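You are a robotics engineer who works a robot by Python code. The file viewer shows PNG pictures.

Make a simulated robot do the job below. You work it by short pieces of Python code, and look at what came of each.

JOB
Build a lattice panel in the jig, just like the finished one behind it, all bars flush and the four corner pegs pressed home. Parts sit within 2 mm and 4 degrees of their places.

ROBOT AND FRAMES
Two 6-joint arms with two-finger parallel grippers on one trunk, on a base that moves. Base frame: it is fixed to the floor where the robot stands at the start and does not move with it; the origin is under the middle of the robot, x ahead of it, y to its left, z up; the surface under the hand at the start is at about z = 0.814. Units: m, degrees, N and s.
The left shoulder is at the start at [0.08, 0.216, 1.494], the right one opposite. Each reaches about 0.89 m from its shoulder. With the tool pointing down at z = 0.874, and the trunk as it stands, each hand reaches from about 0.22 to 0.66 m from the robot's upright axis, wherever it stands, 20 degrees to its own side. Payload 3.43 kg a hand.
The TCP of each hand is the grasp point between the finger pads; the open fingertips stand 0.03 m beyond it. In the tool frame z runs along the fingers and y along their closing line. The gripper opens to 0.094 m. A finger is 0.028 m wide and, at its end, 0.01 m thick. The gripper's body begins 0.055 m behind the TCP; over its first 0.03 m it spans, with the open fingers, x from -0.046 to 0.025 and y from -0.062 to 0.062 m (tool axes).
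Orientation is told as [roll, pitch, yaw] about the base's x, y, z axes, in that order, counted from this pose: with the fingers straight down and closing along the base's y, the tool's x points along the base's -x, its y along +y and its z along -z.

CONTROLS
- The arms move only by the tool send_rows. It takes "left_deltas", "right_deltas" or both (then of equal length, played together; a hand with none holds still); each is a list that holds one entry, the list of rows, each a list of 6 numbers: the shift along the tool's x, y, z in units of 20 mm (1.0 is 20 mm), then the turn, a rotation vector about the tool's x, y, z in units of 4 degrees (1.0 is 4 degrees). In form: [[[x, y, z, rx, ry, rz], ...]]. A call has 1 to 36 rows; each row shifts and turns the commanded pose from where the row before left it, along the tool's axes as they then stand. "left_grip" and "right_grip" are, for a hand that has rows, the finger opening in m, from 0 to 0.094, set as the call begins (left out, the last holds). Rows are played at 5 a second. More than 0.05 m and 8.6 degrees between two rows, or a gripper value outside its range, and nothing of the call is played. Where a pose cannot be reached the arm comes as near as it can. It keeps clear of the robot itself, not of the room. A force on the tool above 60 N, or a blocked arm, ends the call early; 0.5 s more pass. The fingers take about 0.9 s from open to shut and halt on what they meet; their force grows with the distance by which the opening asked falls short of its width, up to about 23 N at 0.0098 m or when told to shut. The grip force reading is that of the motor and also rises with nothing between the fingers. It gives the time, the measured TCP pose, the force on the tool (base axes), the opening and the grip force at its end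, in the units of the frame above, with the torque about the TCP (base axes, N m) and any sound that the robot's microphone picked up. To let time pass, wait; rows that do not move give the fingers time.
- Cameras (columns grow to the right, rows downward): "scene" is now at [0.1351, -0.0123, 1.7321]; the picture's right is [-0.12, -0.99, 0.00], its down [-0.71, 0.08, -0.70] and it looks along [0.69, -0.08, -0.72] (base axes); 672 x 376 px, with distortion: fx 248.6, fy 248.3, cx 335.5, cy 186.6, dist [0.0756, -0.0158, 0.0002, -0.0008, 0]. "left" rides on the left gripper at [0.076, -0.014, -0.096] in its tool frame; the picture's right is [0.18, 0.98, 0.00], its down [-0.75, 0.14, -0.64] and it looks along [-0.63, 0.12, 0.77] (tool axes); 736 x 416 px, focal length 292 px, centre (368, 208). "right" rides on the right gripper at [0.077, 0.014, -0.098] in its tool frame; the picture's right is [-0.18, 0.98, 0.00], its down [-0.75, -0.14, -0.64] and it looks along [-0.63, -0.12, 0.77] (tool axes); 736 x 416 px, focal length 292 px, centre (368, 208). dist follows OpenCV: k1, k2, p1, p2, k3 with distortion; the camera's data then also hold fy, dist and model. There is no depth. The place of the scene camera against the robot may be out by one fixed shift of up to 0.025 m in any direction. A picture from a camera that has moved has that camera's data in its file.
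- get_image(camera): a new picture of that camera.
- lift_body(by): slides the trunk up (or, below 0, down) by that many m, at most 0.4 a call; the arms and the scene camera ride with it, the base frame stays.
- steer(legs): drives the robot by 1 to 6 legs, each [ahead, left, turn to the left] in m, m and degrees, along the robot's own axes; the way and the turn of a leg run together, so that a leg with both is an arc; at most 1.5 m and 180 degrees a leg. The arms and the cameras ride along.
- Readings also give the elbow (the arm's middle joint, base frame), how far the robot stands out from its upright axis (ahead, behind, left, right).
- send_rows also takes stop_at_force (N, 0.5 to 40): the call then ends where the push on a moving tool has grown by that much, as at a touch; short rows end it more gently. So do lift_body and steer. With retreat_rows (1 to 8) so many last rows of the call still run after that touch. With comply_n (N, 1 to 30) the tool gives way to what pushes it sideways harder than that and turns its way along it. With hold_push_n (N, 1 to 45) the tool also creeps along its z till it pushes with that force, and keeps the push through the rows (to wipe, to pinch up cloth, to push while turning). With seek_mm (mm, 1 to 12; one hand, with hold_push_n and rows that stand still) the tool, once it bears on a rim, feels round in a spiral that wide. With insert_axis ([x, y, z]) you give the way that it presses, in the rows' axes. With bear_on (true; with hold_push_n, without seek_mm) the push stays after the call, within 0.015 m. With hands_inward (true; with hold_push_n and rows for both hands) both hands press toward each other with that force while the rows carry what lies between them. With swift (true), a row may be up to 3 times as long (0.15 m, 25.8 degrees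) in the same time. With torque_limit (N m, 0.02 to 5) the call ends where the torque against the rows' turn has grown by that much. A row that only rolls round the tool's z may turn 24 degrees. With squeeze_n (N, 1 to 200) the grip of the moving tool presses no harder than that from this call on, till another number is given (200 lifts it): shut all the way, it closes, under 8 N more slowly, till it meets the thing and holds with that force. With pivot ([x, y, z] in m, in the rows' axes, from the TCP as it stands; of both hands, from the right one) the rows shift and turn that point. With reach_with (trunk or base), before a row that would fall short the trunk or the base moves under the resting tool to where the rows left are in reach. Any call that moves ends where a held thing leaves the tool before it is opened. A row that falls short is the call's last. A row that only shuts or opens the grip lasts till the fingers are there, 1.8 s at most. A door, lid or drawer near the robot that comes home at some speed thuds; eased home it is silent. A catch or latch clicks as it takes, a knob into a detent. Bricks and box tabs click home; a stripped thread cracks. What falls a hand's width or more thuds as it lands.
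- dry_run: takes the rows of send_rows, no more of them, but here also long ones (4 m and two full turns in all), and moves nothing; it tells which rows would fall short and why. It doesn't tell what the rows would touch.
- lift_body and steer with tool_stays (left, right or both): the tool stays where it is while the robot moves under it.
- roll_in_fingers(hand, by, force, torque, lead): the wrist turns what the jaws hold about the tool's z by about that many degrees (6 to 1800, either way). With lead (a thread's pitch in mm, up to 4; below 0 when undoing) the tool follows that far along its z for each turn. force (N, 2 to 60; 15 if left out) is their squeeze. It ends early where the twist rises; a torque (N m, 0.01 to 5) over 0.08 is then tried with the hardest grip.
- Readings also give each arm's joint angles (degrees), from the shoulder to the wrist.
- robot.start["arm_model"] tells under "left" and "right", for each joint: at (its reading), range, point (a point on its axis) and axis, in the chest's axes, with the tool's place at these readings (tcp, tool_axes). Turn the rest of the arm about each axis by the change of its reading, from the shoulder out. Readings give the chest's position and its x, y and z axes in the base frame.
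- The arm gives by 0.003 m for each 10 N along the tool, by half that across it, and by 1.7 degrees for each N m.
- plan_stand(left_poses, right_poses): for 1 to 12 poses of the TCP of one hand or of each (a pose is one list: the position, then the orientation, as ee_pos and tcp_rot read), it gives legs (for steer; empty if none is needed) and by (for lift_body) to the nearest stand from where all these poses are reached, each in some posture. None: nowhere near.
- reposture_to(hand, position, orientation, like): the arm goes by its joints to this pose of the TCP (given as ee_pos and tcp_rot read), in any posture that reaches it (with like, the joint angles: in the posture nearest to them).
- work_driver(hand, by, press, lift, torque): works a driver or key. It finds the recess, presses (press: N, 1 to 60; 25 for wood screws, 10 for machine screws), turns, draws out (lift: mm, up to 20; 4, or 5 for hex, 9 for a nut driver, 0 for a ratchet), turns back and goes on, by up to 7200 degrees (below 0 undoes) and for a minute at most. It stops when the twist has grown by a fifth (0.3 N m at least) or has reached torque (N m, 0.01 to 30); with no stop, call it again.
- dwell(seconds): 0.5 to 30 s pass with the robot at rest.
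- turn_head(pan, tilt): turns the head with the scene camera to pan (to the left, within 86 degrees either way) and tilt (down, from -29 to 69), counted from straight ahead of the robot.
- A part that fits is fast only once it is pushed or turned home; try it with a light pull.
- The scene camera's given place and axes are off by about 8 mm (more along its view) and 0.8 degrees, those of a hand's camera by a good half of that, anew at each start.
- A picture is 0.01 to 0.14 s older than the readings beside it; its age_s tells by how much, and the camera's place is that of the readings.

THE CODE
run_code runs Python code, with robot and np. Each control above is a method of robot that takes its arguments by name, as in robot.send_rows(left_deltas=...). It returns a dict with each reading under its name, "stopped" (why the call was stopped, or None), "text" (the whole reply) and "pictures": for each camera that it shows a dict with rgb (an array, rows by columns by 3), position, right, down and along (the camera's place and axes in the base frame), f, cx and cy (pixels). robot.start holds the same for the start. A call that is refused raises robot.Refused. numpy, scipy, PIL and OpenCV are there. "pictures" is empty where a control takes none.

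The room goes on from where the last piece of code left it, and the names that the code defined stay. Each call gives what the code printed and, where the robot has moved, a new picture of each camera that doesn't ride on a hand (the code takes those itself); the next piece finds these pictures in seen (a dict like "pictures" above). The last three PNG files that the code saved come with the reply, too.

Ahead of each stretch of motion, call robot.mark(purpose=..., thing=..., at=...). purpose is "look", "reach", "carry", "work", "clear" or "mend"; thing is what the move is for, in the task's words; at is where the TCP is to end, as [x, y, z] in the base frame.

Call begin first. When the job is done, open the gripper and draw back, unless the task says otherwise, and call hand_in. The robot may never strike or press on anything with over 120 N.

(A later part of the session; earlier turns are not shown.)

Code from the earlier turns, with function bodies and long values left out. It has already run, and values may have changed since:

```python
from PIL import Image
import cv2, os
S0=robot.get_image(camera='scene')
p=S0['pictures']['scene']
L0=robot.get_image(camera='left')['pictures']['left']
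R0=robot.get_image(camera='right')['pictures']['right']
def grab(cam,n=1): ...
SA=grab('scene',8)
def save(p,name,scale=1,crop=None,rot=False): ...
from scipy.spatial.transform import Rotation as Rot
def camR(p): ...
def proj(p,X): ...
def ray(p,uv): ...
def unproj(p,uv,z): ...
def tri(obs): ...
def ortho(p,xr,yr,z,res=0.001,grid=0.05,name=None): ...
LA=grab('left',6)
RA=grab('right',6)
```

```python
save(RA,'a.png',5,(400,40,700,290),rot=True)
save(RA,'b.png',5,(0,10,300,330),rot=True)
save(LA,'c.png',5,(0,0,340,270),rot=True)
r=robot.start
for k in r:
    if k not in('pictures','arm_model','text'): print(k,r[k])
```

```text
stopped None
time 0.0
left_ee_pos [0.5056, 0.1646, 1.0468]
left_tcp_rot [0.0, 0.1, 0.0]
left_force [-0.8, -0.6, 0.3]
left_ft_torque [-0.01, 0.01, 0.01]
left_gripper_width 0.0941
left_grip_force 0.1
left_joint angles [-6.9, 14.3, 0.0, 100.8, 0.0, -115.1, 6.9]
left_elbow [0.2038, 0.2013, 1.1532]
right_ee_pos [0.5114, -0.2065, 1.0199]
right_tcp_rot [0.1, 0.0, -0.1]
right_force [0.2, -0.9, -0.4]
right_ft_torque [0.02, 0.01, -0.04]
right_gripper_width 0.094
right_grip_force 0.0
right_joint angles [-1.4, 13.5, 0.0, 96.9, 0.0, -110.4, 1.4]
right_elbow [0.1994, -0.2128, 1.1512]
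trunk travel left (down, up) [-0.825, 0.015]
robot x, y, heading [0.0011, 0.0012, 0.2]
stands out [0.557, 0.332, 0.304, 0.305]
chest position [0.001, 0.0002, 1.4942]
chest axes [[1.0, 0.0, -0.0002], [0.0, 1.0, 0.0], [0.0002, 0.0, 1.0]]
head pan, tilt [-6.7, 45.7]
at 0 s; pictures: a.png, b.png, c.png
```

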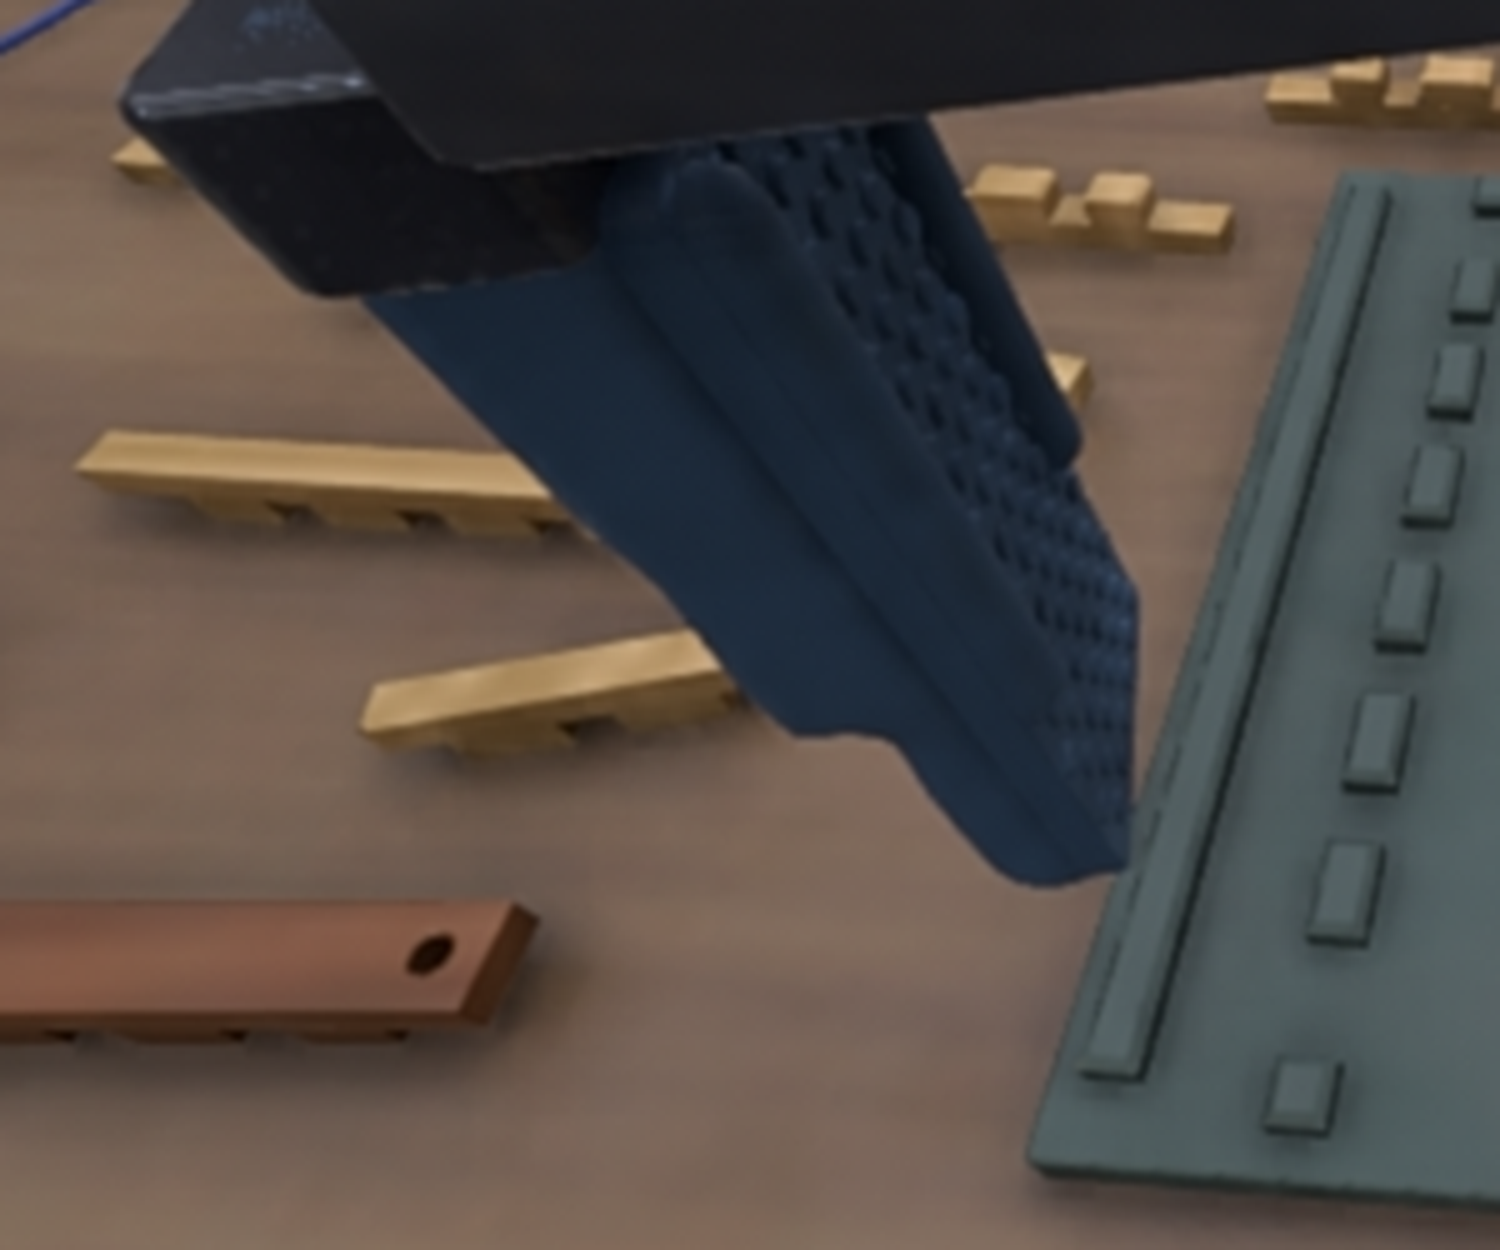

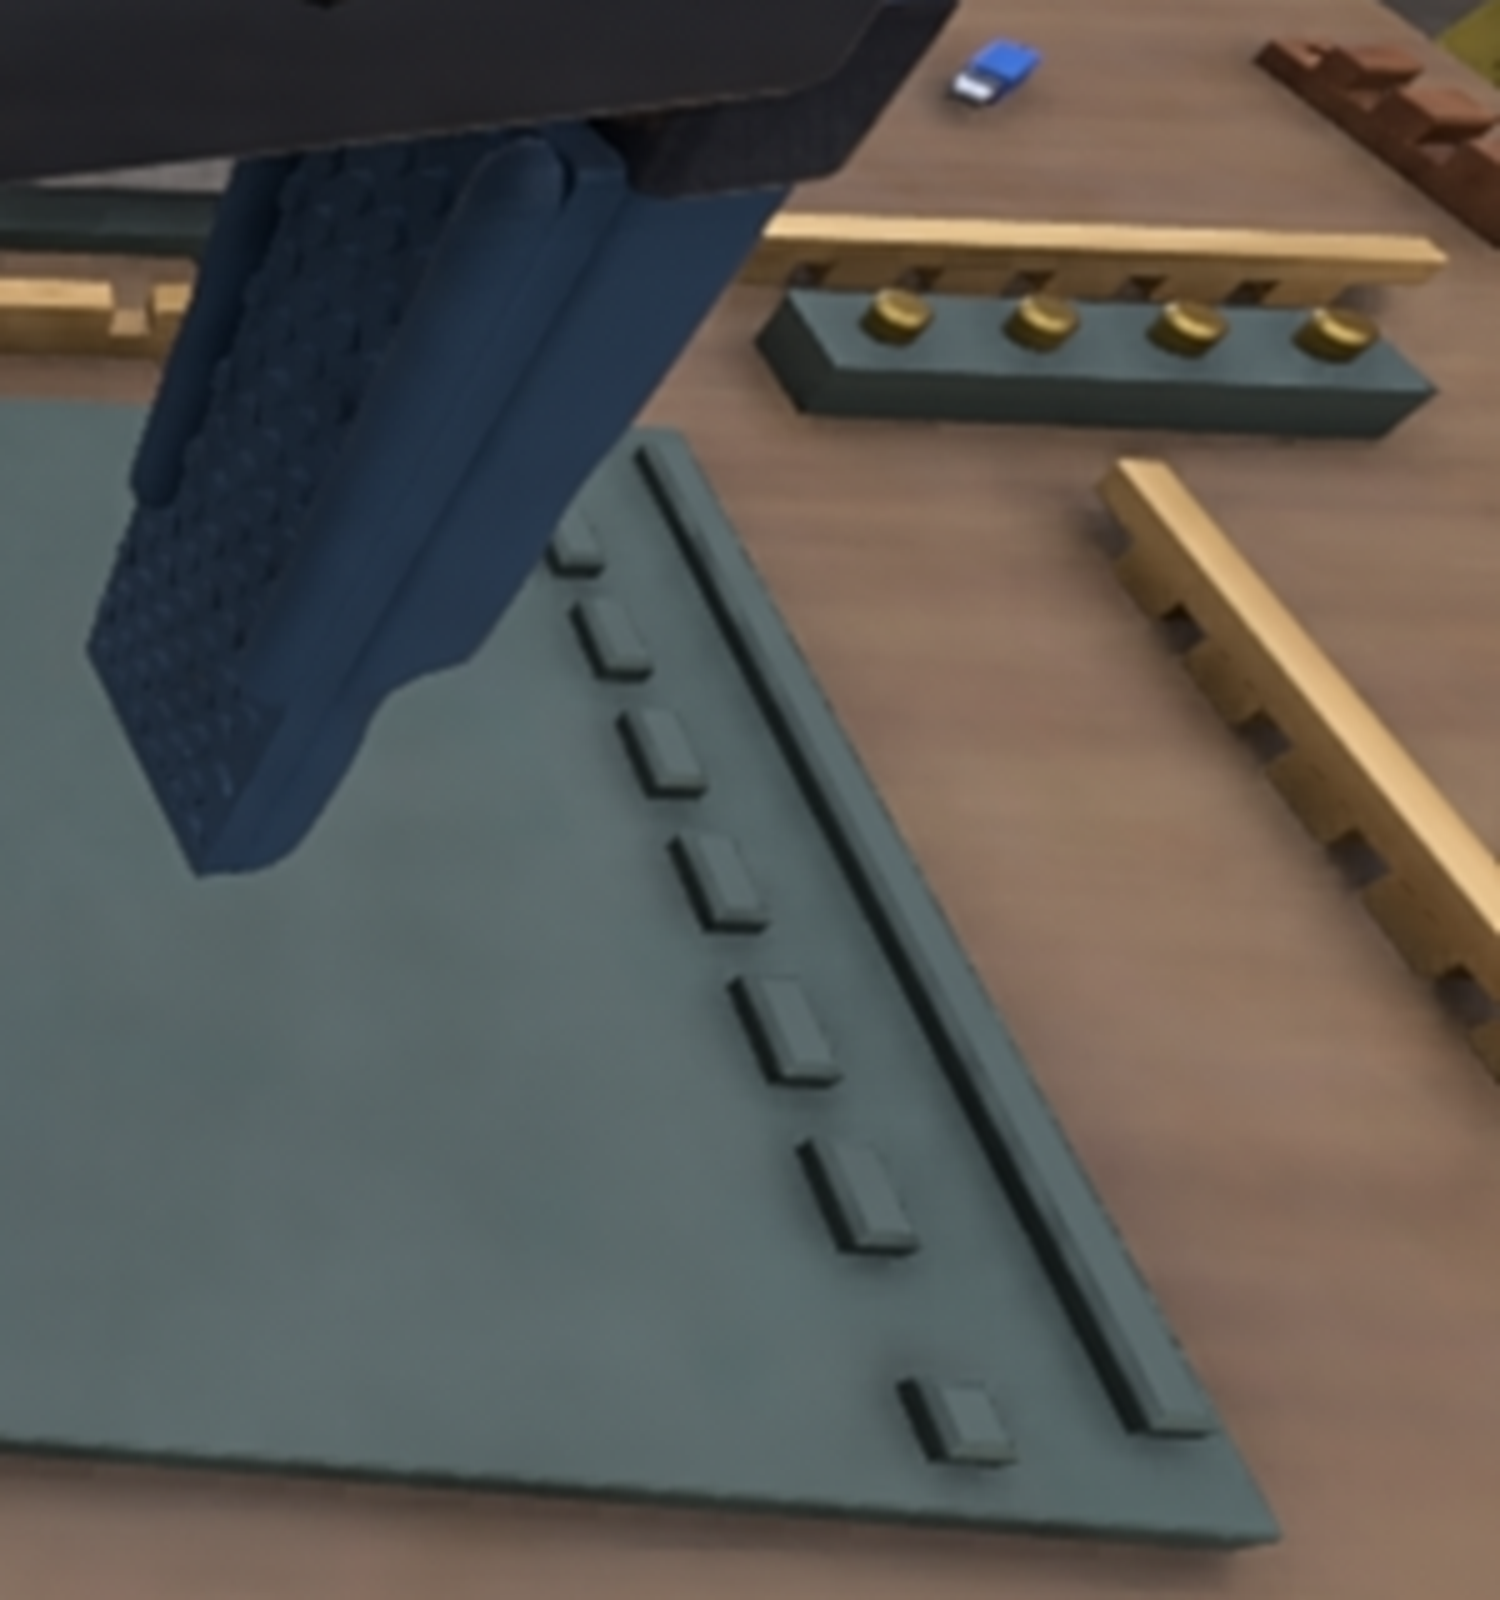

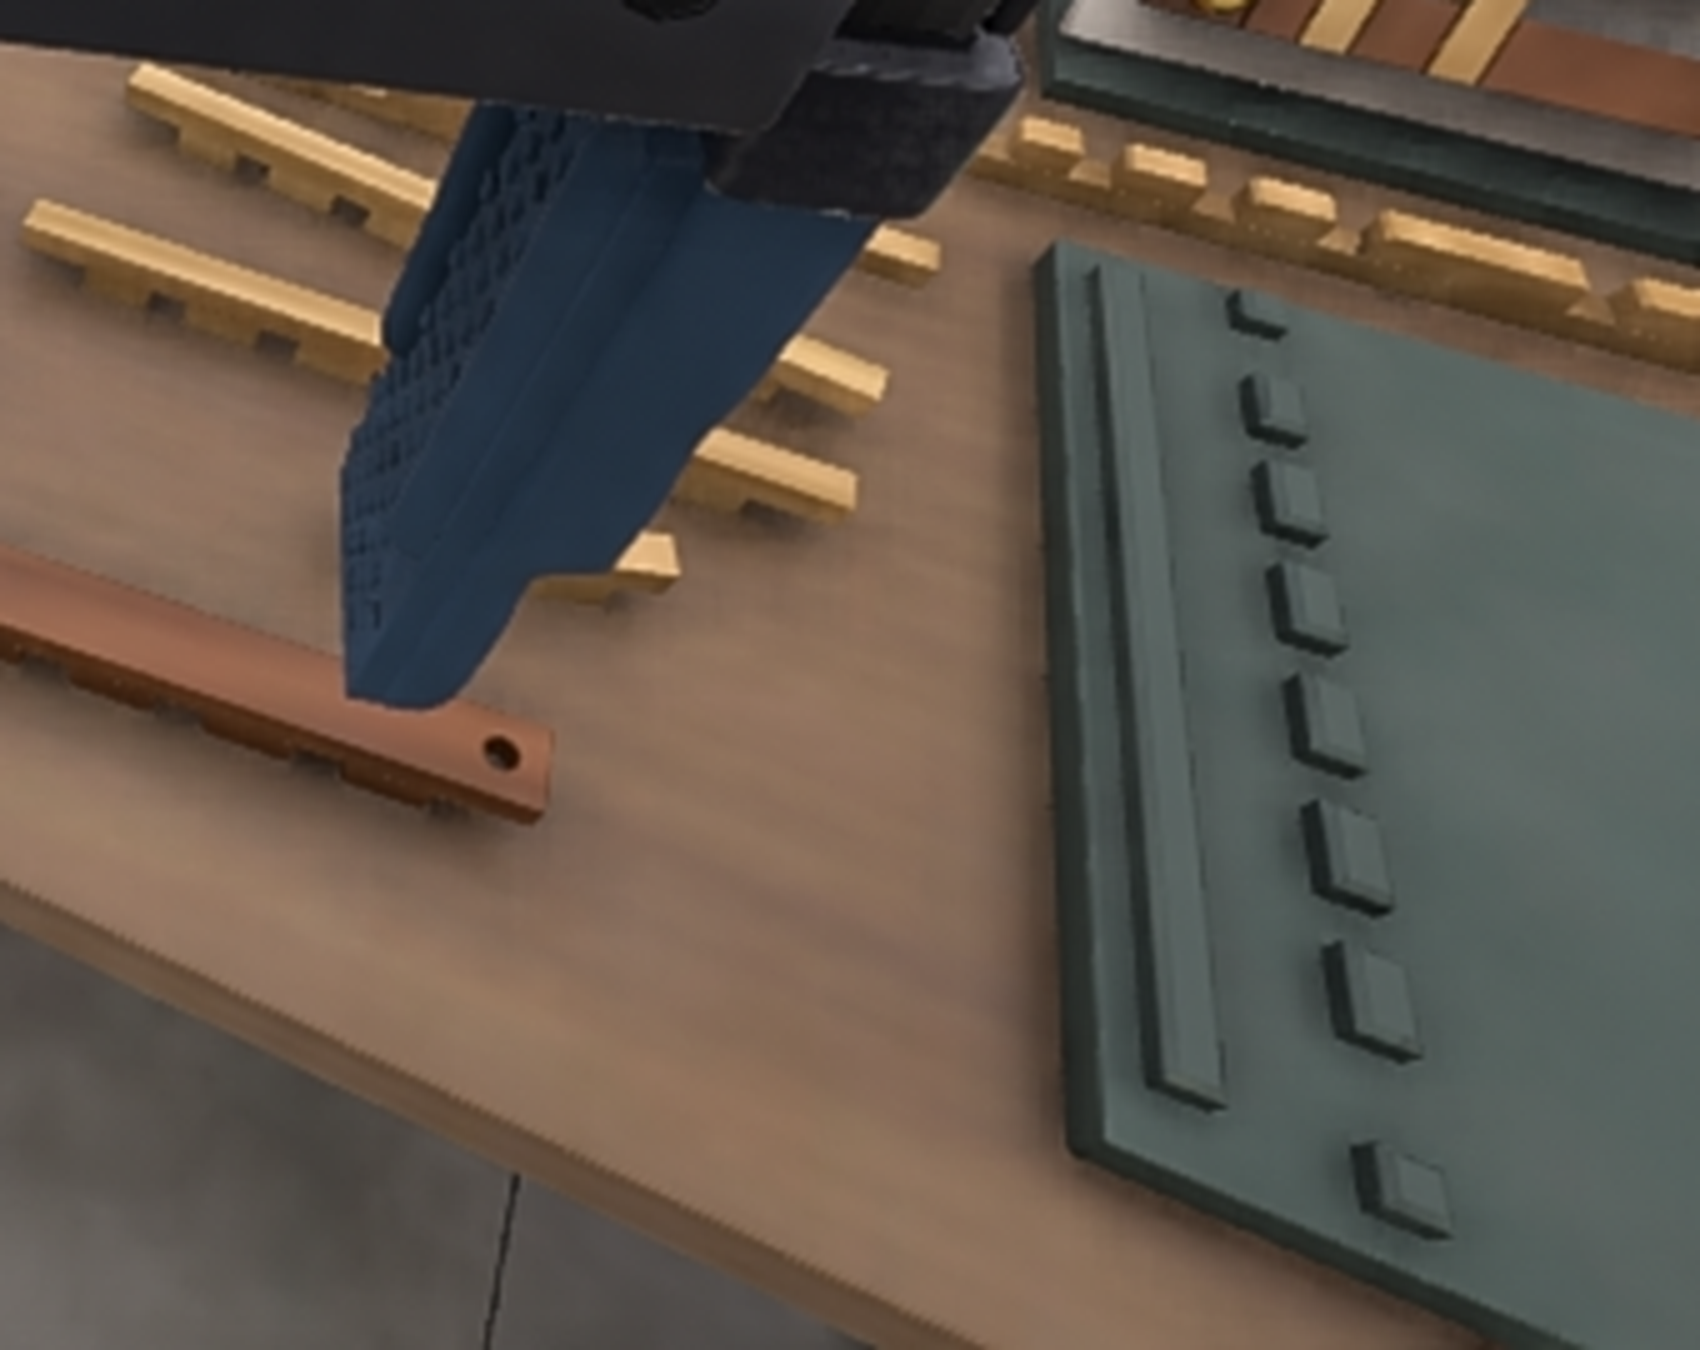

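```python
np.set_printoptions(precision=4,suppress=True,linewidth=160)
def Lp(X,Y): return np.array([340-X/5,270-Y/5])
def Rp(X,Y): return np.array([700-X/5,290-Y/5])
def Rq(X,Y): return np.array([300-X/5,330-Y/5])
for n,a,b in [('hole',(501,752),(430,955)),('jigcorner',(1103,1140),(1030,1158)),('blk',(1405,1185),(1305,1090)),('bar11',(25,222),(78,468)),('jigfar',(1057,243),(1342,176)),('stile top corner',(553,730),(515,903)),('tooth',(1050,130),(1360,70))]:
    print(n,*tri([(LA,Lp(*a)),(RA,Rp(*b))]))
print(robot.dry_run(right_deltas=[[[0,0,1,0,0,0]]])['text'])
import inspect
print([m for m in dir(robot) if not m.startswith('_')])
```

```text
hole [0.5865 0.0323 0.8263] [array([ 0.2, -3.3]), array([-0.1,  3.8])]
jigcorner [ 0.5314 -0.0839  0.812 ] [array([-0.8, -5.2]), array([0.1, 5.2])]
blk [ 0.533  -0.1369  0.8149] [array([-1.1, -5.2]), array([0.5, 4.8])]
bar11 [0.7282 0.1561 0.8312] [array([ 0.2, -0.9]), array([0.2, 1.1])]
jigfar [ 0.7987 -0.1568  0.813 ] [array([-0.3,  0.8]), array([-0.1, -0.8])]
stile top corner [0.5951 0.0197 0.8251] [array([ 0.2, -3. ]), array([0. , 3.3])]
tooth [ 0.8453 -0.1658  0.8185] [array([-0.2,  0.5]), array([-0.1, -0.5])]
every row is in reach
['Refused', 'start']
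at 0 s; pictures: scene
```

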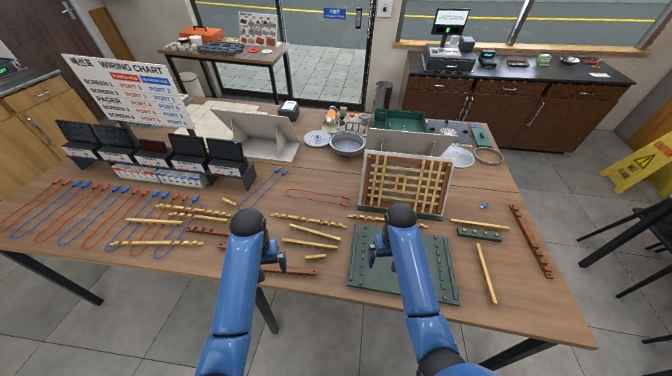

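```python
import time, shutil, importlib, os, sys
print(os.cpu_count(), sys.version, cv2.__version__)
from scipy.optimize import least_squares
Lb=[(1305,1090),(1347,885),(1380,735),(1408,600),(1433,482),(1457,378),(1477,285)]
Rb=[(970,1420),(870,1195),(795,1028),(728,880),(670,748),(618,635),(575,540)]
uvs=np.array([Rp(1030,1158),Rp(1342,176),Rq(1280,1535),Rq(682,430)]+[Rp(*a) for a in Lb]+[Rq(*a) for a in Rb])
def T_(R,t):
    T=np.eye(4);T[:3,:3]=R;T[:3,3]=t;return T
def Tz(x,y,z,yaw): return T_(Rot.from_euler('z',yaw,degrees=True).as_matrix(),[x,y,z])
def ap(T,X): return np.asarray(X,float)@T[:3,:3].T+T[:3,3]
def camT(p): return T_(camR(p).T,p['position'])
def d6(v): return T_(Rot.from_rotvec(v[3:6]).as_matrix(),v[:3])
def f(v):
    A,B,yb,p,b2,b3,hb=v[5:12]
    xs=[-b3,-b2,-1.5*p,-.5*p,.5*p,1.5*p,b2]
    X=[[-B,A,0],[B,A,0],[-B,-A,0],[B,-A,0]]+[[x,yb,hb] for x in xs]+[[x,-yb,hb] for x in xs]
    W=ap(Tz(v[0],v[1],0.814,v[2]),X)
    W=Rot.from_rotvec([v[3],v[4],0]).apply(W-RA['position'])+RA['position']
    return (proj(RA,W)-uvs).ravel()
s=least_squares(f,[0.605,-0.315,-14.6,0,0,0.2,0.14,0.155,0.035,0.088,0.125,0.006]);print(s.x,np.round(s.fun,1))
# table legs
print(unproj(SA,[[275,333],[100,303],[465,372]],0))
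print(unproj(LA,[[395,47],[610,171]],0))
```

```text
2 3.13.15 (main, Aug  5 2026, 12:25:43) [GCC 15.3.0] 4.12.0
[  0.6114  -0.3162 -14.7787  -0.0072  -0.0002   0.2041   0.1417   0.1527   0.0358   0.0883   0.1283   0.0076] [-0.1  0.3 -0.2  0.4 -0.2 -0.2  0.1 -0.6  0.3 -0.2 -0.  -0.5  0.1 -0.3 -0.1 -0.2 -0.2  0.1  0.   0.3  0.1 -0.1  0.1  0.2  0.3  0.4  0.1  0.2 -0.   0.2 -0.1
 -0.3 -0.3 -0.1 -0.2  0.4]
[[ 0.6205  0.3001  0.    ]
 [ 0.9526  1.4104  0.    ]
 [ 0.3184 -0.7494  0.    ]]
[[0.6336 0.2839 0.    ]
 [0.9476 1.384  0.    ]]
at 0 s; pictures: none, as the robot has not moved
```

```python
src=r'''
import numpy as np, cv2
from PIL import Image
from scipy.spatial.transform import Rotation as Rot
def T_(R,t):
    T=np.eye(4);T[:3,:3]=R;T[:3,3]=t;return T
def Tz(x,y,z,yaw): return T_(Rot.from_euler('z',yaw,degrees=True).as_matrix(),[x,y,z])
def ap(T,X): return np.asarray(X,float)@T[:3,:3].T+T[:3,3]
def d6(v): return T_(Rot.from_rotvec(v[3:6]).as_matrix(),v[:3])
def l6(T): return np.r_[T[:3,3],Rot.from_matrix(T[:3,:3]).as_rotvec()]
inv=np.linalg.inv
def box(x0,x1,y0,y1,z0,z1,ch=()):
    # ch: list of (axis(0/1), sign, zsign, horizontal, vertical)
    N=[[1,0,0],[-1,0,0],[0,1,0],[0,-1,0],[0,0,1],[0,0,-1]];d=[x1,-x0,y1,-y0,z1,-z0]
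    for ax,s,zs,a,b in ch:
        if a<=1e-5: continue
        n=np.zeros(3);n[ax]=s*b;n[2]=zs*a;n/=np.linalg.norm(n)
        P=np.zeros(3);P[ax]=([x1,y1] if s>0 else [x0,y0])[ax]-s*a;P[2]=z1 if zs>0 else z0
        N.append(n);d.append(n@P)
    V=np.array([[x,y,z] for x in(x0,x1) for y in(y0,y1) for z in(z0,z1)])
    return (np.array(N,float),np.array(d,float),V)
def cyl(x,y,r,z0,z1,n=16):
    a=np.arange(n)*2*np.pi/n
    N=[[np.cos(t),np.sin(t),0] for t in a]+[[0,0,1],[0,0,-1]]
    d=[r+x*np.cos(t)+y*np.sin(t) for t in a]+[z1,-z0]
    V=np.array([[x+i*r,y+j*r,z] for i in(-1,1) for j in(-1,1) for z in(z0,z1)])
    return (np.array(N,float),np.array(d,float),V)
def allch(a,b): return [(ax,s,1,a,b) for ax in(0,1) for s in(1,-1)]
W_,H_,F_=736,416,292.3
CX,CY=367.5,207.5
def pj(Xc): 
    Xc=np.asarray(Xc,float); return np.stack([F_*Xc[...,0]/Xc[...,2]+CX,F_*Xc[...,1]/Xc[...,2]+CY],-1)
def prep(objs):
    # objs: list of (T_cam_obj, solids)
    out=[];keys={};own=[-1]
    for j,(T,sol) in enumerate(objs):
        R=T[:3,:3];t=T[:3,3]
        for si,(N,d,V) in enumerate(sol):
            ids=[]
            for fi,(n,dd) in enumerate(zip(N,d)):
                k=(j,)+tuple(np.round(n,3))+(round(dd,6),) if fi<6 else (j,si,fi)
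                if k not in keys: keys[k]=len(own);own.append(j)
                ids.append(keys[k])
            Nc=N@R.T;dc=d+Nc@t;Vc=V@R.T+t
            if Vc[:,2].max()<0.01: continue
            if Vc[:,2].min()<0.01: bb=(0,W_-1,0,H_-1)
            else:
                u=pj(Vc);bb=(u[:,0].min()-1,u[:,0].max()+1,u[:,1].min()-1,u[:,1].max()+1)
            if bb[1]<0 or bb[0]>W_ or bb[3]<0 or bb[2]>H_: continue
            out.append((Nc.astype(np.float32),dc.astype(np.float32),np.array(ids),bb))
    return out,np.array(own)
def hit(Nc,dc,x,y):
    tin=np.zeros(x.shape,np.float32);tout=np.full(x.shape,1e3,np.float32);fi=np.zeros(x.shape,np.int16)
    for i in range(len(dc)):
        den=Nc[i,0]*x+Nc[i,1]*y+Nc[i,2]
        with np.errstate(divide='ignore',invalid='ignore'): t=dc[i]/den
        if dc[i]<0:
            t=np.where(den<0,t,np.float32(1e4));m=t>tin;fi[m]=i;tin=np.maximum(tin,t)
        else:
            tout=np.minimum(tout,np.where(den>0,t,np.float32(1e3)))
    return (tin<tout)&(tin>0),tin,fi
GX,GY=np.meshgrid(((np.arange(W_)-CX)/F_).astype(np.float32),((np.arange(H_)-CY)/F_).astype(np.float32))
SS=np.array([[((i*7)%16+.5)/16-.5,(i+.5)/16-.5] for i in range(16)],np.float32)
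def render(objs,ss=True):
    P,own=prep(objs)
    lab=np.zeros((H_,W_),np.int16);dep=np.full((H_,W_),9,np.float32)
    for Nc,dc,ids,bb in P:
        sl=(slice(max(0,int(bb[2])),min(H_,int(bb[3])+2)),slice(max(0,int(bb[0])),min(W_,int(bb[1])+2)))
        ok,t,fi=hit(Nc,dc,GX[sl],GY[sl]);ok&=t<dep[sl]-1e-6
        dep[sl][ok]=t[ok];lab[sl][ok]=ids[fi[ok]]
    k=np.ones((3,3),np.uint8);edge=cv2.dilate(lab,k)!=cv2.erode(lab,k)
    if not ss: return lab,dep,edge,own,None
    L=np.repeat(lab[...,None],16,2);r,c=np.nonzero(edge)
    x=GX[r,c][:,None]+SS[:,0]/F_;y=GY[r,c][:,None]+SS[:,1]/F_
    l2=np.zeros(x.shape,np.int16);d2=np.full(x.shape,9,np.float32)
    for Nc,dc,ids,bb in P:
        m=np.nonzero((c>=bb[0])&(c<=bb[1])&(r>=bb[2])&(r<=bb[3]))[0]
        if not len(m): continue
        ok,t,fi=hit(Nc,dc,x[m],y[m]);ok&=t<d2[m]-1e-6
        d2[m]=np.where(ok,t,d2[m]);l2[m]=np.where(ok,ids[fi],l2[m])
    L[r,c]=l2
    return lab,dep,edge,own,L
def gb(a,s): return cv2.GaussianBlur(a,(0,0),s,borderType=cv2.BORDER_REPLICATE)
def normal_eq(img,mask,objs,free,extra=0.,psf=0.7,shape=None,tile=20,s0=2.5,info=None):
    # free: list of lists of object indices moving together (twist in the frame of the first); shape: list of (objs+,objs-,step)
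    lab,dep,edge,own,L=render(objs)
    sig=np.hypot(psf,extra);I=gb(img,extra) if extra>0 else img
    rb=int(round(1.2+1.6*extra));band=cv2.dilate(edge.astype(np.uint8),cv2.getStructuringElement(cv2.MORPH_ELLIPSE,(2*rb+1,)*2))>0
    if extra>0: mask=cv2.dilate(mask.astype(np.uint8),np.ones((2*int(1.5*extra)+1,)*2,np.uint8))>0
    band&=~mask
    code=np.where(lab>0,(np.round(dep*2e4)*64+own[lab]),1.6e7).astype(np.float32)
    code=cv2.erode(code,np.ones((2*rb+3,)*2,np.uint8));ob=np.where(code<1.5e7,code%64,-1).astype(int)
    dn=np.where((lab>0)&(own[lab]==ob),dep,np.floor(code/64)/2e4)
    act=[j for g in free for j in g]
    if shape is None: band&=np.isin(ob,act)
    Ls=[(render(a)[4],render(b)[4],h) for a,b,h in shape] if shape else []
    n=6*len(free)+len(Ls);Hh=np.zeros((n,n));g=np.zeros(n);tot=0;cnt=0;m=int(3*sig)+2
    tile=int(tile+5*extra)
    for r0 in range(0,H_,tile):
        for c0 in range(0,W_,tile):
            b=band[r0:r0+tile,c0:c0+tile]
            if b.sum()<25: continue
            ra,ca=max(0,r0-m),max(0,c0-m);sl=(slice(ra,r0+tile+m),slice(ca,c0+tile+m))
            rr,cc=np.nonzero(b);R_,C_=rr+r0,cc+c0;rr=R_-ra;cc=C_-ca
            Lt=L[sl];ks=np.unique(Lt)
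            if len(ks)<2: continue
            cov=np.stack([gb((Lt==k).mean(-1,dtype=np.float32),sig) for k in ks],-1)
            B=cov[rr,cc].astype(float);Y=I[R_,C_].astype(float);mu=Y.mean(0)
            Bi=inv(B.T@B+0.02*np.eye(len(ks)))@B.T
            col=Bi@(Y-mu);res=Y-mu-B@col
            S=cov@col.astype(np.float32);gy,gx=np.gradient(S,axis=(0,1));gx=gx[rr,cc];gy=gy[rr,cc]
            z=dn[R_,C_].astype(float);x=GX[R_,C_];y=GY[R_,C_];X=np.c_[x*z,y*z,z];o=ob[R_,C_]
            J=np.zeros((len(rr),3,n))
            for q,grp in enumerate(free):
                mm=np.isin(o,grp)
                if not mm.any(): continue
                T=objs[grp[0]][0];Rr=T[:3,:3]
                for i in range(6):
                    v=np.broadcast_to(Rr[:,i],X.shape) if i<3 else np.cross(Rr[:,i-3],X-T[:3,3])
                    du=F_*(v[:,0]-x*v[:,2])/z;dv=F_*(v[:,1]-y*v[:,2])/z
                    J[:,:,6*q+i]=-(gx*du[:,None]+gy*dv[:,None])*mm[:,None]
            if Ls:
                lut=np.zeros((len(own)+200,3),np.float32);lut[ks]=col
                for q,(La,Lb,h) in enumerate(Ls):
                    a_,b_=La[sl],Lb[sl]
                    if (a_==b_).all(): continue
                    J[:,:,6*len(free)+q]=gb((lut[a_]-lut[b_]).mean(2),sig)[rr,cc]/(2*h)
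            J2=J.reshape(len(rr),-1);J=(J2-B@(Bi@J2)).reshape(-1,n)
            ms=(res**2).mean();w=1/(s0**2+ms)/12
            Hh+=w*J.T@J;g+=w*J.T@res.ravel();tot+=np.log(s0**2+ms)*len(rr);cnt+=len(rr)
            if info is not None: info.append((r0,c0,ms))
    return Hh,g,(np.sqrt(max(np.exp(tot/max(cnt,1))-s0**2,0)),cnt)
def overlay(img,objs,name,crop=None,scale=4,mask=None,rot=True):
    global W_,H_
    if crop is None:
        lab=render(objs,False)[0];r,c=np.nonzero(lab>0);crop=(max(0,c.min()-15),max(0,r.min()-15),min(W_,c.max()+15),min(H_,r.max()+15))
    x0,y0,x1,y1=crop;scale=min(scale,1600/(x1-x0),1300/(y1-y0))
    w,h=int((x1-x0)*scale),int((y1-y0)*scale)
    im=np.array(Image.fromarray(np.clip(img[y0:y1,x0:x1],0,255).astype(np.uint8)).resize((w,h),Image.BICUBIC))
    us=x0-.5+(np.arange(w)+.5)*(x1-x0)/w;vs=y0-.5+(np.arange(h)+.5)*(y1-y0)/h
    gx,gy=np.meshgrid(((us-CX)/F_).astype(np.float32),((vs-CY)/F_).astype(np.float32))
    P,own=prep(objs);lab=np.zeros((h,w),np.int16);dep=np.full((h,w),9,np.float32)
    for Nc,dc,ids,bb in P:
        sl=(slice(*np.searchsorted(vs,[bb[2],bb[3]])),slice(*np.searchsorted(us,[bb[0],bb[1]])))
        if gx[sl].size==0: continue
        ok,t,fi=hit(Nc,dc,gx[sl],gy[sl]);ok&=t<dep[sl]-1e-6
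        dep[sl][ok]=t[ok];lab[sl][ok]=ids[fi[ok]]
    e=np.zeros((h,w),bool);e[1:]|=lab[1:]!=lab[:-1];e[:,1:]|=lab[:,1:]!=lab[:,:-1]
    if mask is not None: e&=~(cv2.resize(mask[y0:y1,x0:x1].astype(np.uint8),(w,h),interpolation=cv2.INTER_NEAREST)>0)
    im[e]=(im[e]*0.35+np.array([0,255,255])*0.65).astype(np.uint8)
    if rot: im=im[::-1,::-1]
    if name: Image.fromarray(im).save(name)
    return im
'''
open('vis.py','w').write(src); exec(src)
JP=dict(A=0.2041,B=0.1417,t=0.008,yb=0.1527,bw=0.012,p=0.0358,g1=0.012,xr=0.111,g2=0.022,lo=0.012,hb=0.007,ch=0.0015,cv=0.0015,yf=0.184,fw=0.012,fl=0.13,hf=0.007)
def jig(P):
    S=[box(-P['B'],P['B'],-P['A'],P['A'],-P['t'],0)];p=P['p'];g=P['g1']/2;G=P['g2']/2
    seg=[(g,p-g),(p+g,2*p-g),(2*p+g,P['xr']-G),(P['xr']+G,P['xr']+G+P['lo'])];seg+=[(-b,-a) for a,b in seg]
    for s in(1,-1):
        for a,b in seg: S.append(box(a,b,s*P['yb']-P['bw']/2,s*P['yb']+P['bw']/2,0,P['hb'],allch(P['ch'],P['cv'])))
        y0,y1=sorted([s*P['yf'],s*(P['yf']+P['fw'])]);S.append(box(-P['fl'],P['fl'],y0,y1,0,P['hf'],allch(P['ch'],P['cv'])))
    return S
BODY={}
def gmask(img,side):
    a=gb(np.asarray(img,np.float32),0.8);r,g,b=a[...,0],a[...,1],a[...,2]
    m=(b>1.12*g+1)&(b>1.3*r)
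    m=cv2.morphologyEx(m.astype(np.uint8),cv2.MORPH_CLOSE,np.ones((5,5),np.uint8))
    poly={'left':[(115,300),(135,245),(150,223),(200,225),(205,243),(505,268),(510,268),(545,272),(560,300),(575,360),(600,416),(80,416)],
          'right':[(105,335),(128,290),(175,287),(180,300),(575,255),(580,232),(640,227),(678,268),(660,300),(736,370),(736,416),(60,416)]}[side]
    cv2.fillPoly(m,[np.array(poly,np.int32)],1)
    return cv2.dilate(m,np.ones((7,7),np.uint8))>0
Tc=camT(RA); Rf=Rot.from_rotvec([s.x[3],s.x[4],0]).as_matrix(); Tc[:3,:3]=Rf.T@Tc[:3,:3]
TJr=inv(Tc)@Tz(s.x[0],s.x[1],0.814,s.x[2])
t=time.time(); o=render([(TJr,jig(JP))]); print(time.time()-t)
mR=gmask(RA['rgb'],'right'); mL=gmask(LA['rgb'],'left')
t=time.time(); Hh,g,q=normal_eq(RA['rgb'],mR,[(TJr,jig(JP))],[[0]]); print(time.time()-t,q,np.linalg.solve(Hh,g))
_=overlay(RA['rgb'],[(TJr,jig(JP))],'a.png',mask=mR)
Image.fromarray(np.vstack([np.where(mR[...,None],RA['rgb']*.5+100,RA['rgb']),np.where(mL[...,None],LA['rgb']*.5+100,LA['rgb'])]).astype(np.uint8)).save('b.png')
```

```text
0.1694502830505371
0.31736183166503906 (np.float64(5.914280865940447), 15605) [-0.0003  0.0002  0.0007 -0.0004 -0.0013  0.0001]
at 0 s; pictures: a.png, b.png
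```

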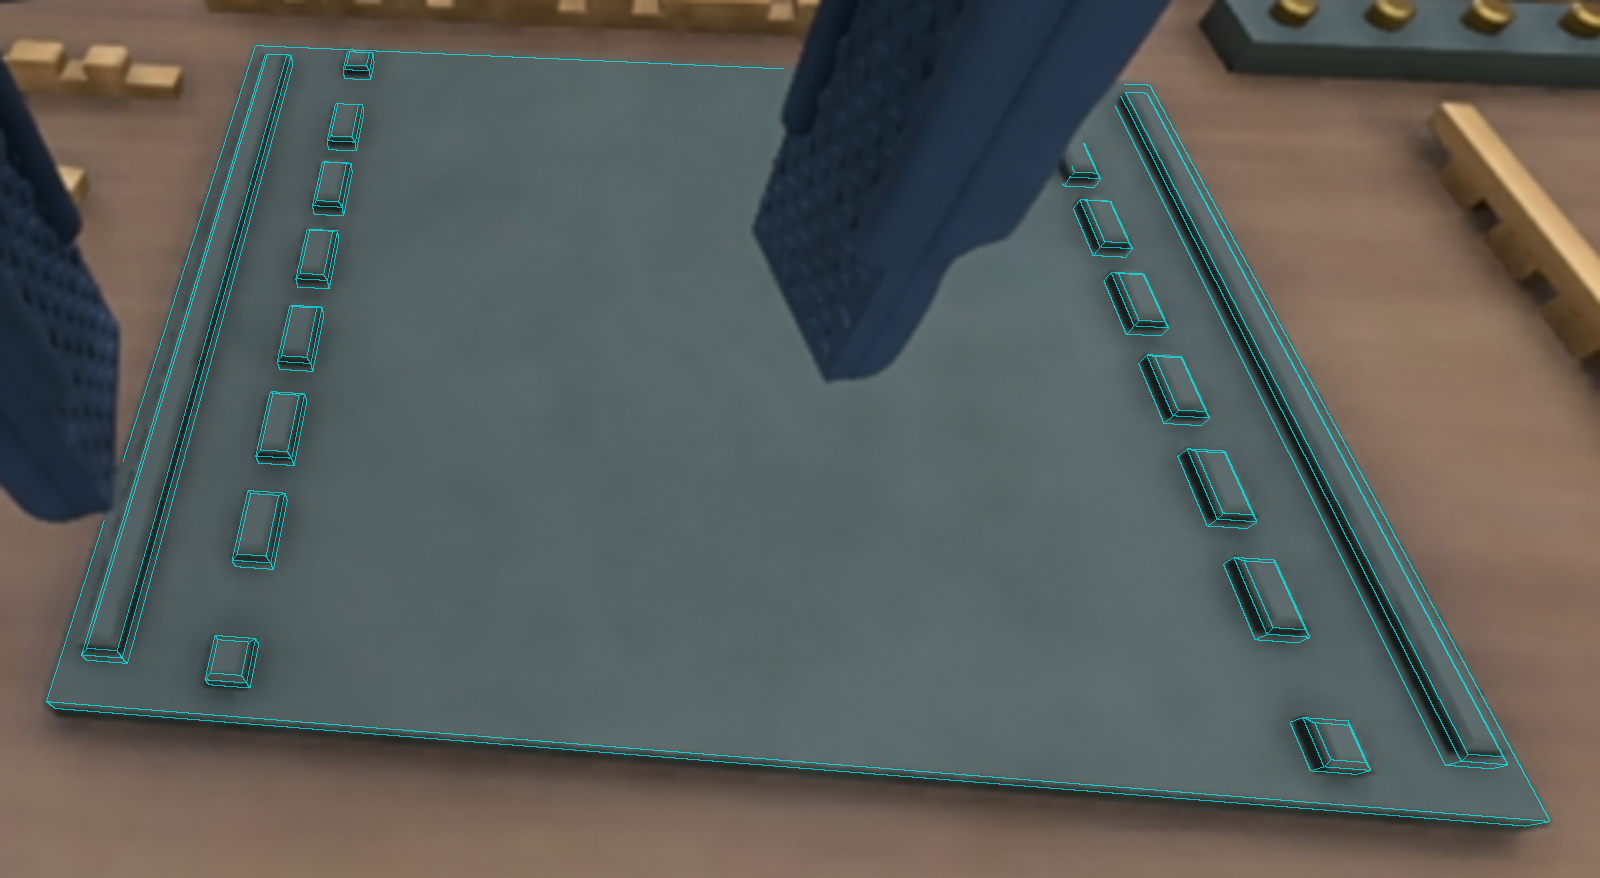

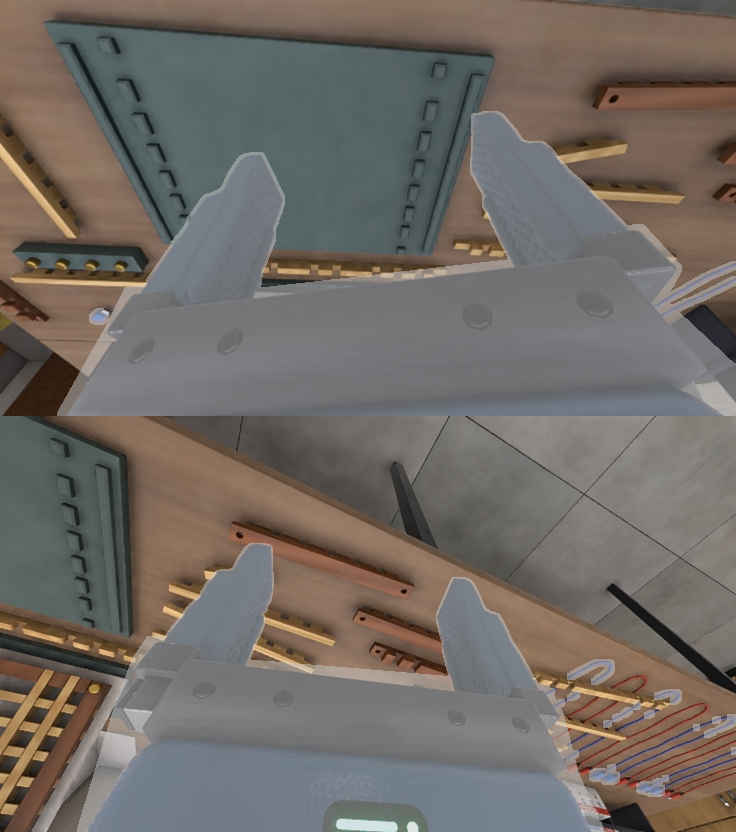

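```python
JP.update(chy=0.0008,cvy=0.0008,cf=0.0015,cfv=0.0015)
def jig(P):
    S=[box(-P['B'],P['B'],-P['A'],P['A'],-P['t'],0)];p=P['p'];g=P['g1']/2;G=P['g2']/2
    seg=[(g,p-g),(p+g,2*p-g),(2*p+g,P['xr']-G),(P['xr']+G,P['xr']+G+P['lo'])];seg+=[(-b,-a) for a,b in seg]
    for s in(1,-1):
        for a,b in seg: S.append(box(a,b,s*P['yb']-P['bw']/2,s*P['yb']+P['bw']/2,0,P['hb'],[(0,q,1,P['ch'],P['cv']) for q in(1,-1)]+[(1,q,1,P['chy'],P['cvy']) for q in(1,-1)]))
        y0,y1=sorted([s*P['yf'],s*(P['yf']+P['fw'])]);S.append(box(-P['fl'],P['fl'],y0,y1,0,P['hf'],[(0,q,1,P['ch'],P['cv']) for q in(1,-1)]+[(1,q,1,P['cf'],P['cfv']) for q in(1,-1)]))
    return S
def fitpose(img,mask,T,sol,sched=(2,1,1,0,0,0),prior=None,others=(),verbose=False):
    T0=T.copy(); sp=np.array(prior if prior is not None else [.01,.01,.01,.03,.03,.03])
    for e in sched:
        Hh,g,q=normal_eq(img,mask,[(T,sol)]+list(others),[[0]],extra=e)
        Pm=np.diag(1/sp**2); d=np.linalg.solve(Hh+Pm,g-Pm@l6(inv(T0)@T)); T=T@d6(d)
        if verbose: print(e,q,d*1e3)
    return T,Hh,q
def fitshape(views,fn,P,keys,it=5,h=0.0004,sp=0.002):
    # views: list of [img,mask,T]
    for k in range(it):
        n=len(keys);HS=np.eye(n)/sp**2;gS=np.zeros(n);back=[];qs=[]
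        for v in views:
            T=v[2];sh=[([(T,fn({**P,a:P[a]+h}))],[(T,fn({**P,a:P[a]-h}))],h) for a in keys]
            Hh,g,q=normal_eq(v[0],v[1],[(T,fn(P))],[[0]],shape=sh);qs.append(round(q[0],2))
            Ai=inv(Hh[:6,:6]+np.diag(1/np.array(v[3] if len(v)>3 else [.005]*3+[.02]*3)**2));C=Hh[:6,6:]
            HS+=Hh[6:,6:]-C.T@Ai@C;gS+=g[6:]-C.T@Ai@g[:6];back.append((Ai,C,g[:6]))
        d=np.linalg.solve(HS,gS)
        for a,x in zip(keys,d): P[a]=float(max(P[a]+x,0.00045) if P[a]>0 and a[0]=='c' else P[a]+x)
        for v,(Ai,C,g) in zip(views,back): v[2]=v[2]@d6(Ai@(g-C@d))
        print(qs,np.abs(d).max().round(5))
    sd=np.sqrt(np.diag(inv(HS)));print({a:(round(P[a]*1e3,2),round(float(x)*1e3,2)) for a,x in zip(keys,sd)})
K=np.array([[F_,0,368],[0,F_,208],[0,0,1]])
def pnp(X,uv,T):
    r=least_squares(lambda v:np.r_[(pj(ap(T@d6(v),X))+0.5-uv).ravel(),v[:3]/0.02,v[3:]/0.05],np.zeros(6));return T@d6(r.x)
xs=[-.1283,-.0883,-.0537,-.0179,.0179,.0537,.0883,.1283]
X=[[-JP['B'],JP['A'],0],[JP['B'],JP['A'],0]]+[[x,JP['yb'],0.007] for x in xs]
uv=np.array([Lp(*a) for a in [(1103,1140),(1057,243),(1405,1185),(1378,995),(1353,850),(1330,720),(1312,603),(1295,497),(1279,403),(1263,305)]])
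TJl=pnp(X,uv,inv(camT(LA))@Tz(0.611,-0.316,0.814,-14.8))
TJl,_,q=fitpose(LA['rgb'],mL,TJl,jig(JP),(1,0,0));print(q)
TJr,_,q=fitpose(RA['rgb'],mR,TJr,jig(JP),(1,0,0));print(q)
JV=[[RA['rgb'],mR,TJr],[LA['rgb'],mL,TJl]]
t=time.time();fitshape(JV,jig,JP,[k for k in JP if k!='yb'],it=5);print(time.time()-t)
_=overlay(RA['rgb'],[(JV[0][2],jig(JP))],'a.png',mask=mR);_=overlay(LA['rgb'],[(JV[1][2],jig(JP))],'b.png',mask=mL,scale=6)
for p,v in zip((RA,LA),JV):
    W=camT(p)@v[2];print(W[:3,3],Rot.from_matrix(W[:3,:3]).as_euler('xyz',degrees=True))
```

```text
(np.float64(5.45980748476609), 8041)
(np.float64(5.340329597654304), 15448)
[np.float64(5.2), np.float64(5.11)] 0.0021
[np.float64(4.37), np.float64(4.96)] 0.0031
[np.float64(3.69), np.float64(4.4)] 0.00091
[np.float64(3.38), np.float64(4.39)] 0.00032
[np.float64(3.27), np.float64(4.3)] 0.00043
{'A': (203.92, 0.05), 'B': (142.68, 0.03), 't': (12.76, 0.11), 'bw': (12.15, 0.05), 'p': (35.84, 0.03), 'g1': (13.57, 0.08), 'xr': (110.25, 0.07), 'g2': (23.74, 0.12), 'lo': (12.57, 0.11), 'hb': (7.85, 0.11), 'ch': (0.68, 0.08), 'cv': (2.25, 0.15), 'yf': (184.88, 0.03), 'fw': (10.64, 0.05), 'fl': (128.2, 0.1), 'hf': (8.66, 0.06), 'chy': (2.17, 0.09), 'cvy': (1.83, 0.12), 'cf': (1.8, 0.05), 'cfv': (2.61, 0.06)}
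28.477486610412598
[ 0.6115 -0.3177  0.8166] [ -0.4291  -0.1145 -14.7368]
[ 0.6205 -0.3254  0.8056] [ -1.1069   0.8112 -15.7941]
at 0 s; pictures: a.png, b.png
```

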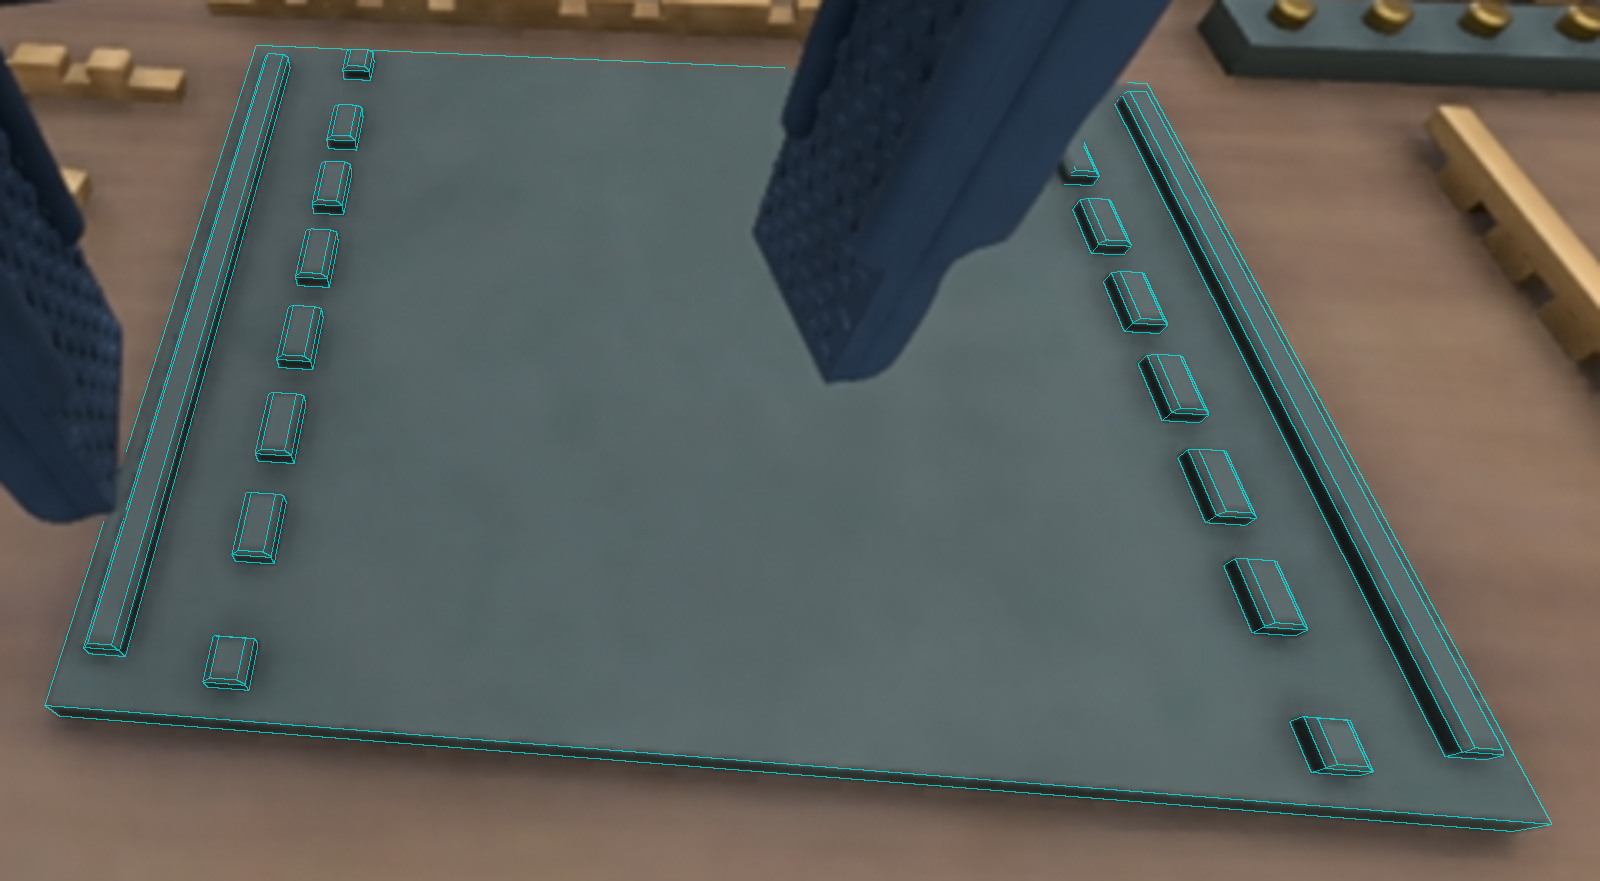

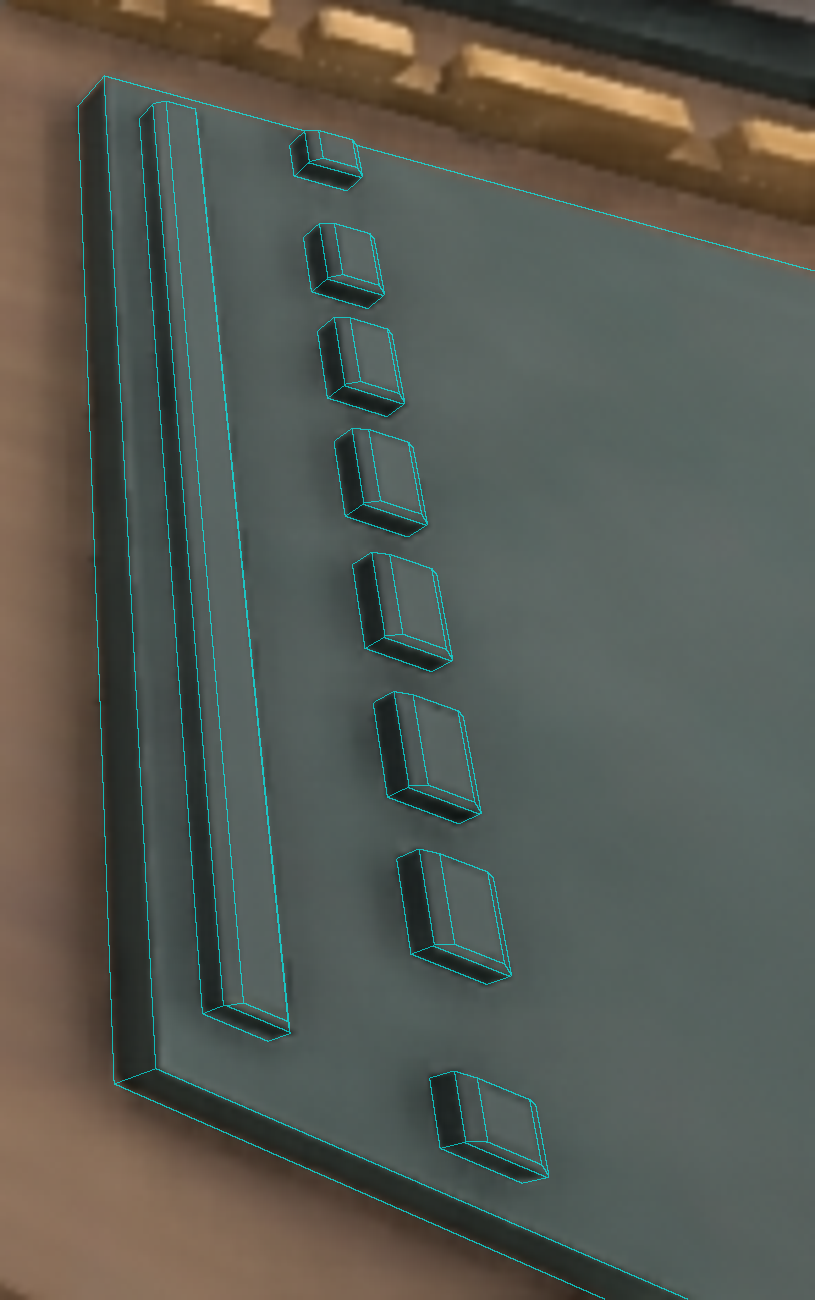

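```python
def asp(img,Tcam):  # camera dict from camera pose (camera -> frame)
    return dict(rgb=img,position=Tcam[:3,3],right=Tcam[:3,0],down=Tcam[:3,1],along=Tcam[:3,2],f=F_,cx=CX,cy=CY)
pR=asp(RA['rgb'],inv(JV[0][2])); pL=asp(LA['rgb'],inv(JV[1][2]))
for n,a,b in [('hole',(501,752),(430,955)),('bar11',(25,222),(78,468)),('stile top corner',(553,730),(515,903)),('tooth',(1050,130),(1360,70))]:
    print(n,*tri([(pL,Lp(*a)-.5),(pR,Rp(*b)-.5)]))
ortho(pR,(0.1,0.28),(-0.5,0.3),0.012,0.0005,0.02,'a.png')
ortho(pR,(-0.16,0.28),(-0.6,-0.2),0.012,0.0004,0.02,'b.png')
ortho(pL,(-0.18,0.2),(0.2,1.2),0.012,0.00065,0.05,'c.png')
```

```text
hole [-0.1164  0.332   0.0097] [array([-0. ,  0.4]), array([-0. , -0.4])]
bar11 [-0.0023  0.5002  0.009 ] [array([ 0.1, -0.3]), array([0.1, 0.4])]
stile top corner [-0.1047  0.3217  0.0088] [array([-0. ,  0.4]), array([-0. , -0.4])]
tooth [0.1899 0.207  0.0047] [array([ 0.4, -1.2]), array([0.2, 1.2])]
at 0 s; pictures: a.png, b.png, c.png
```

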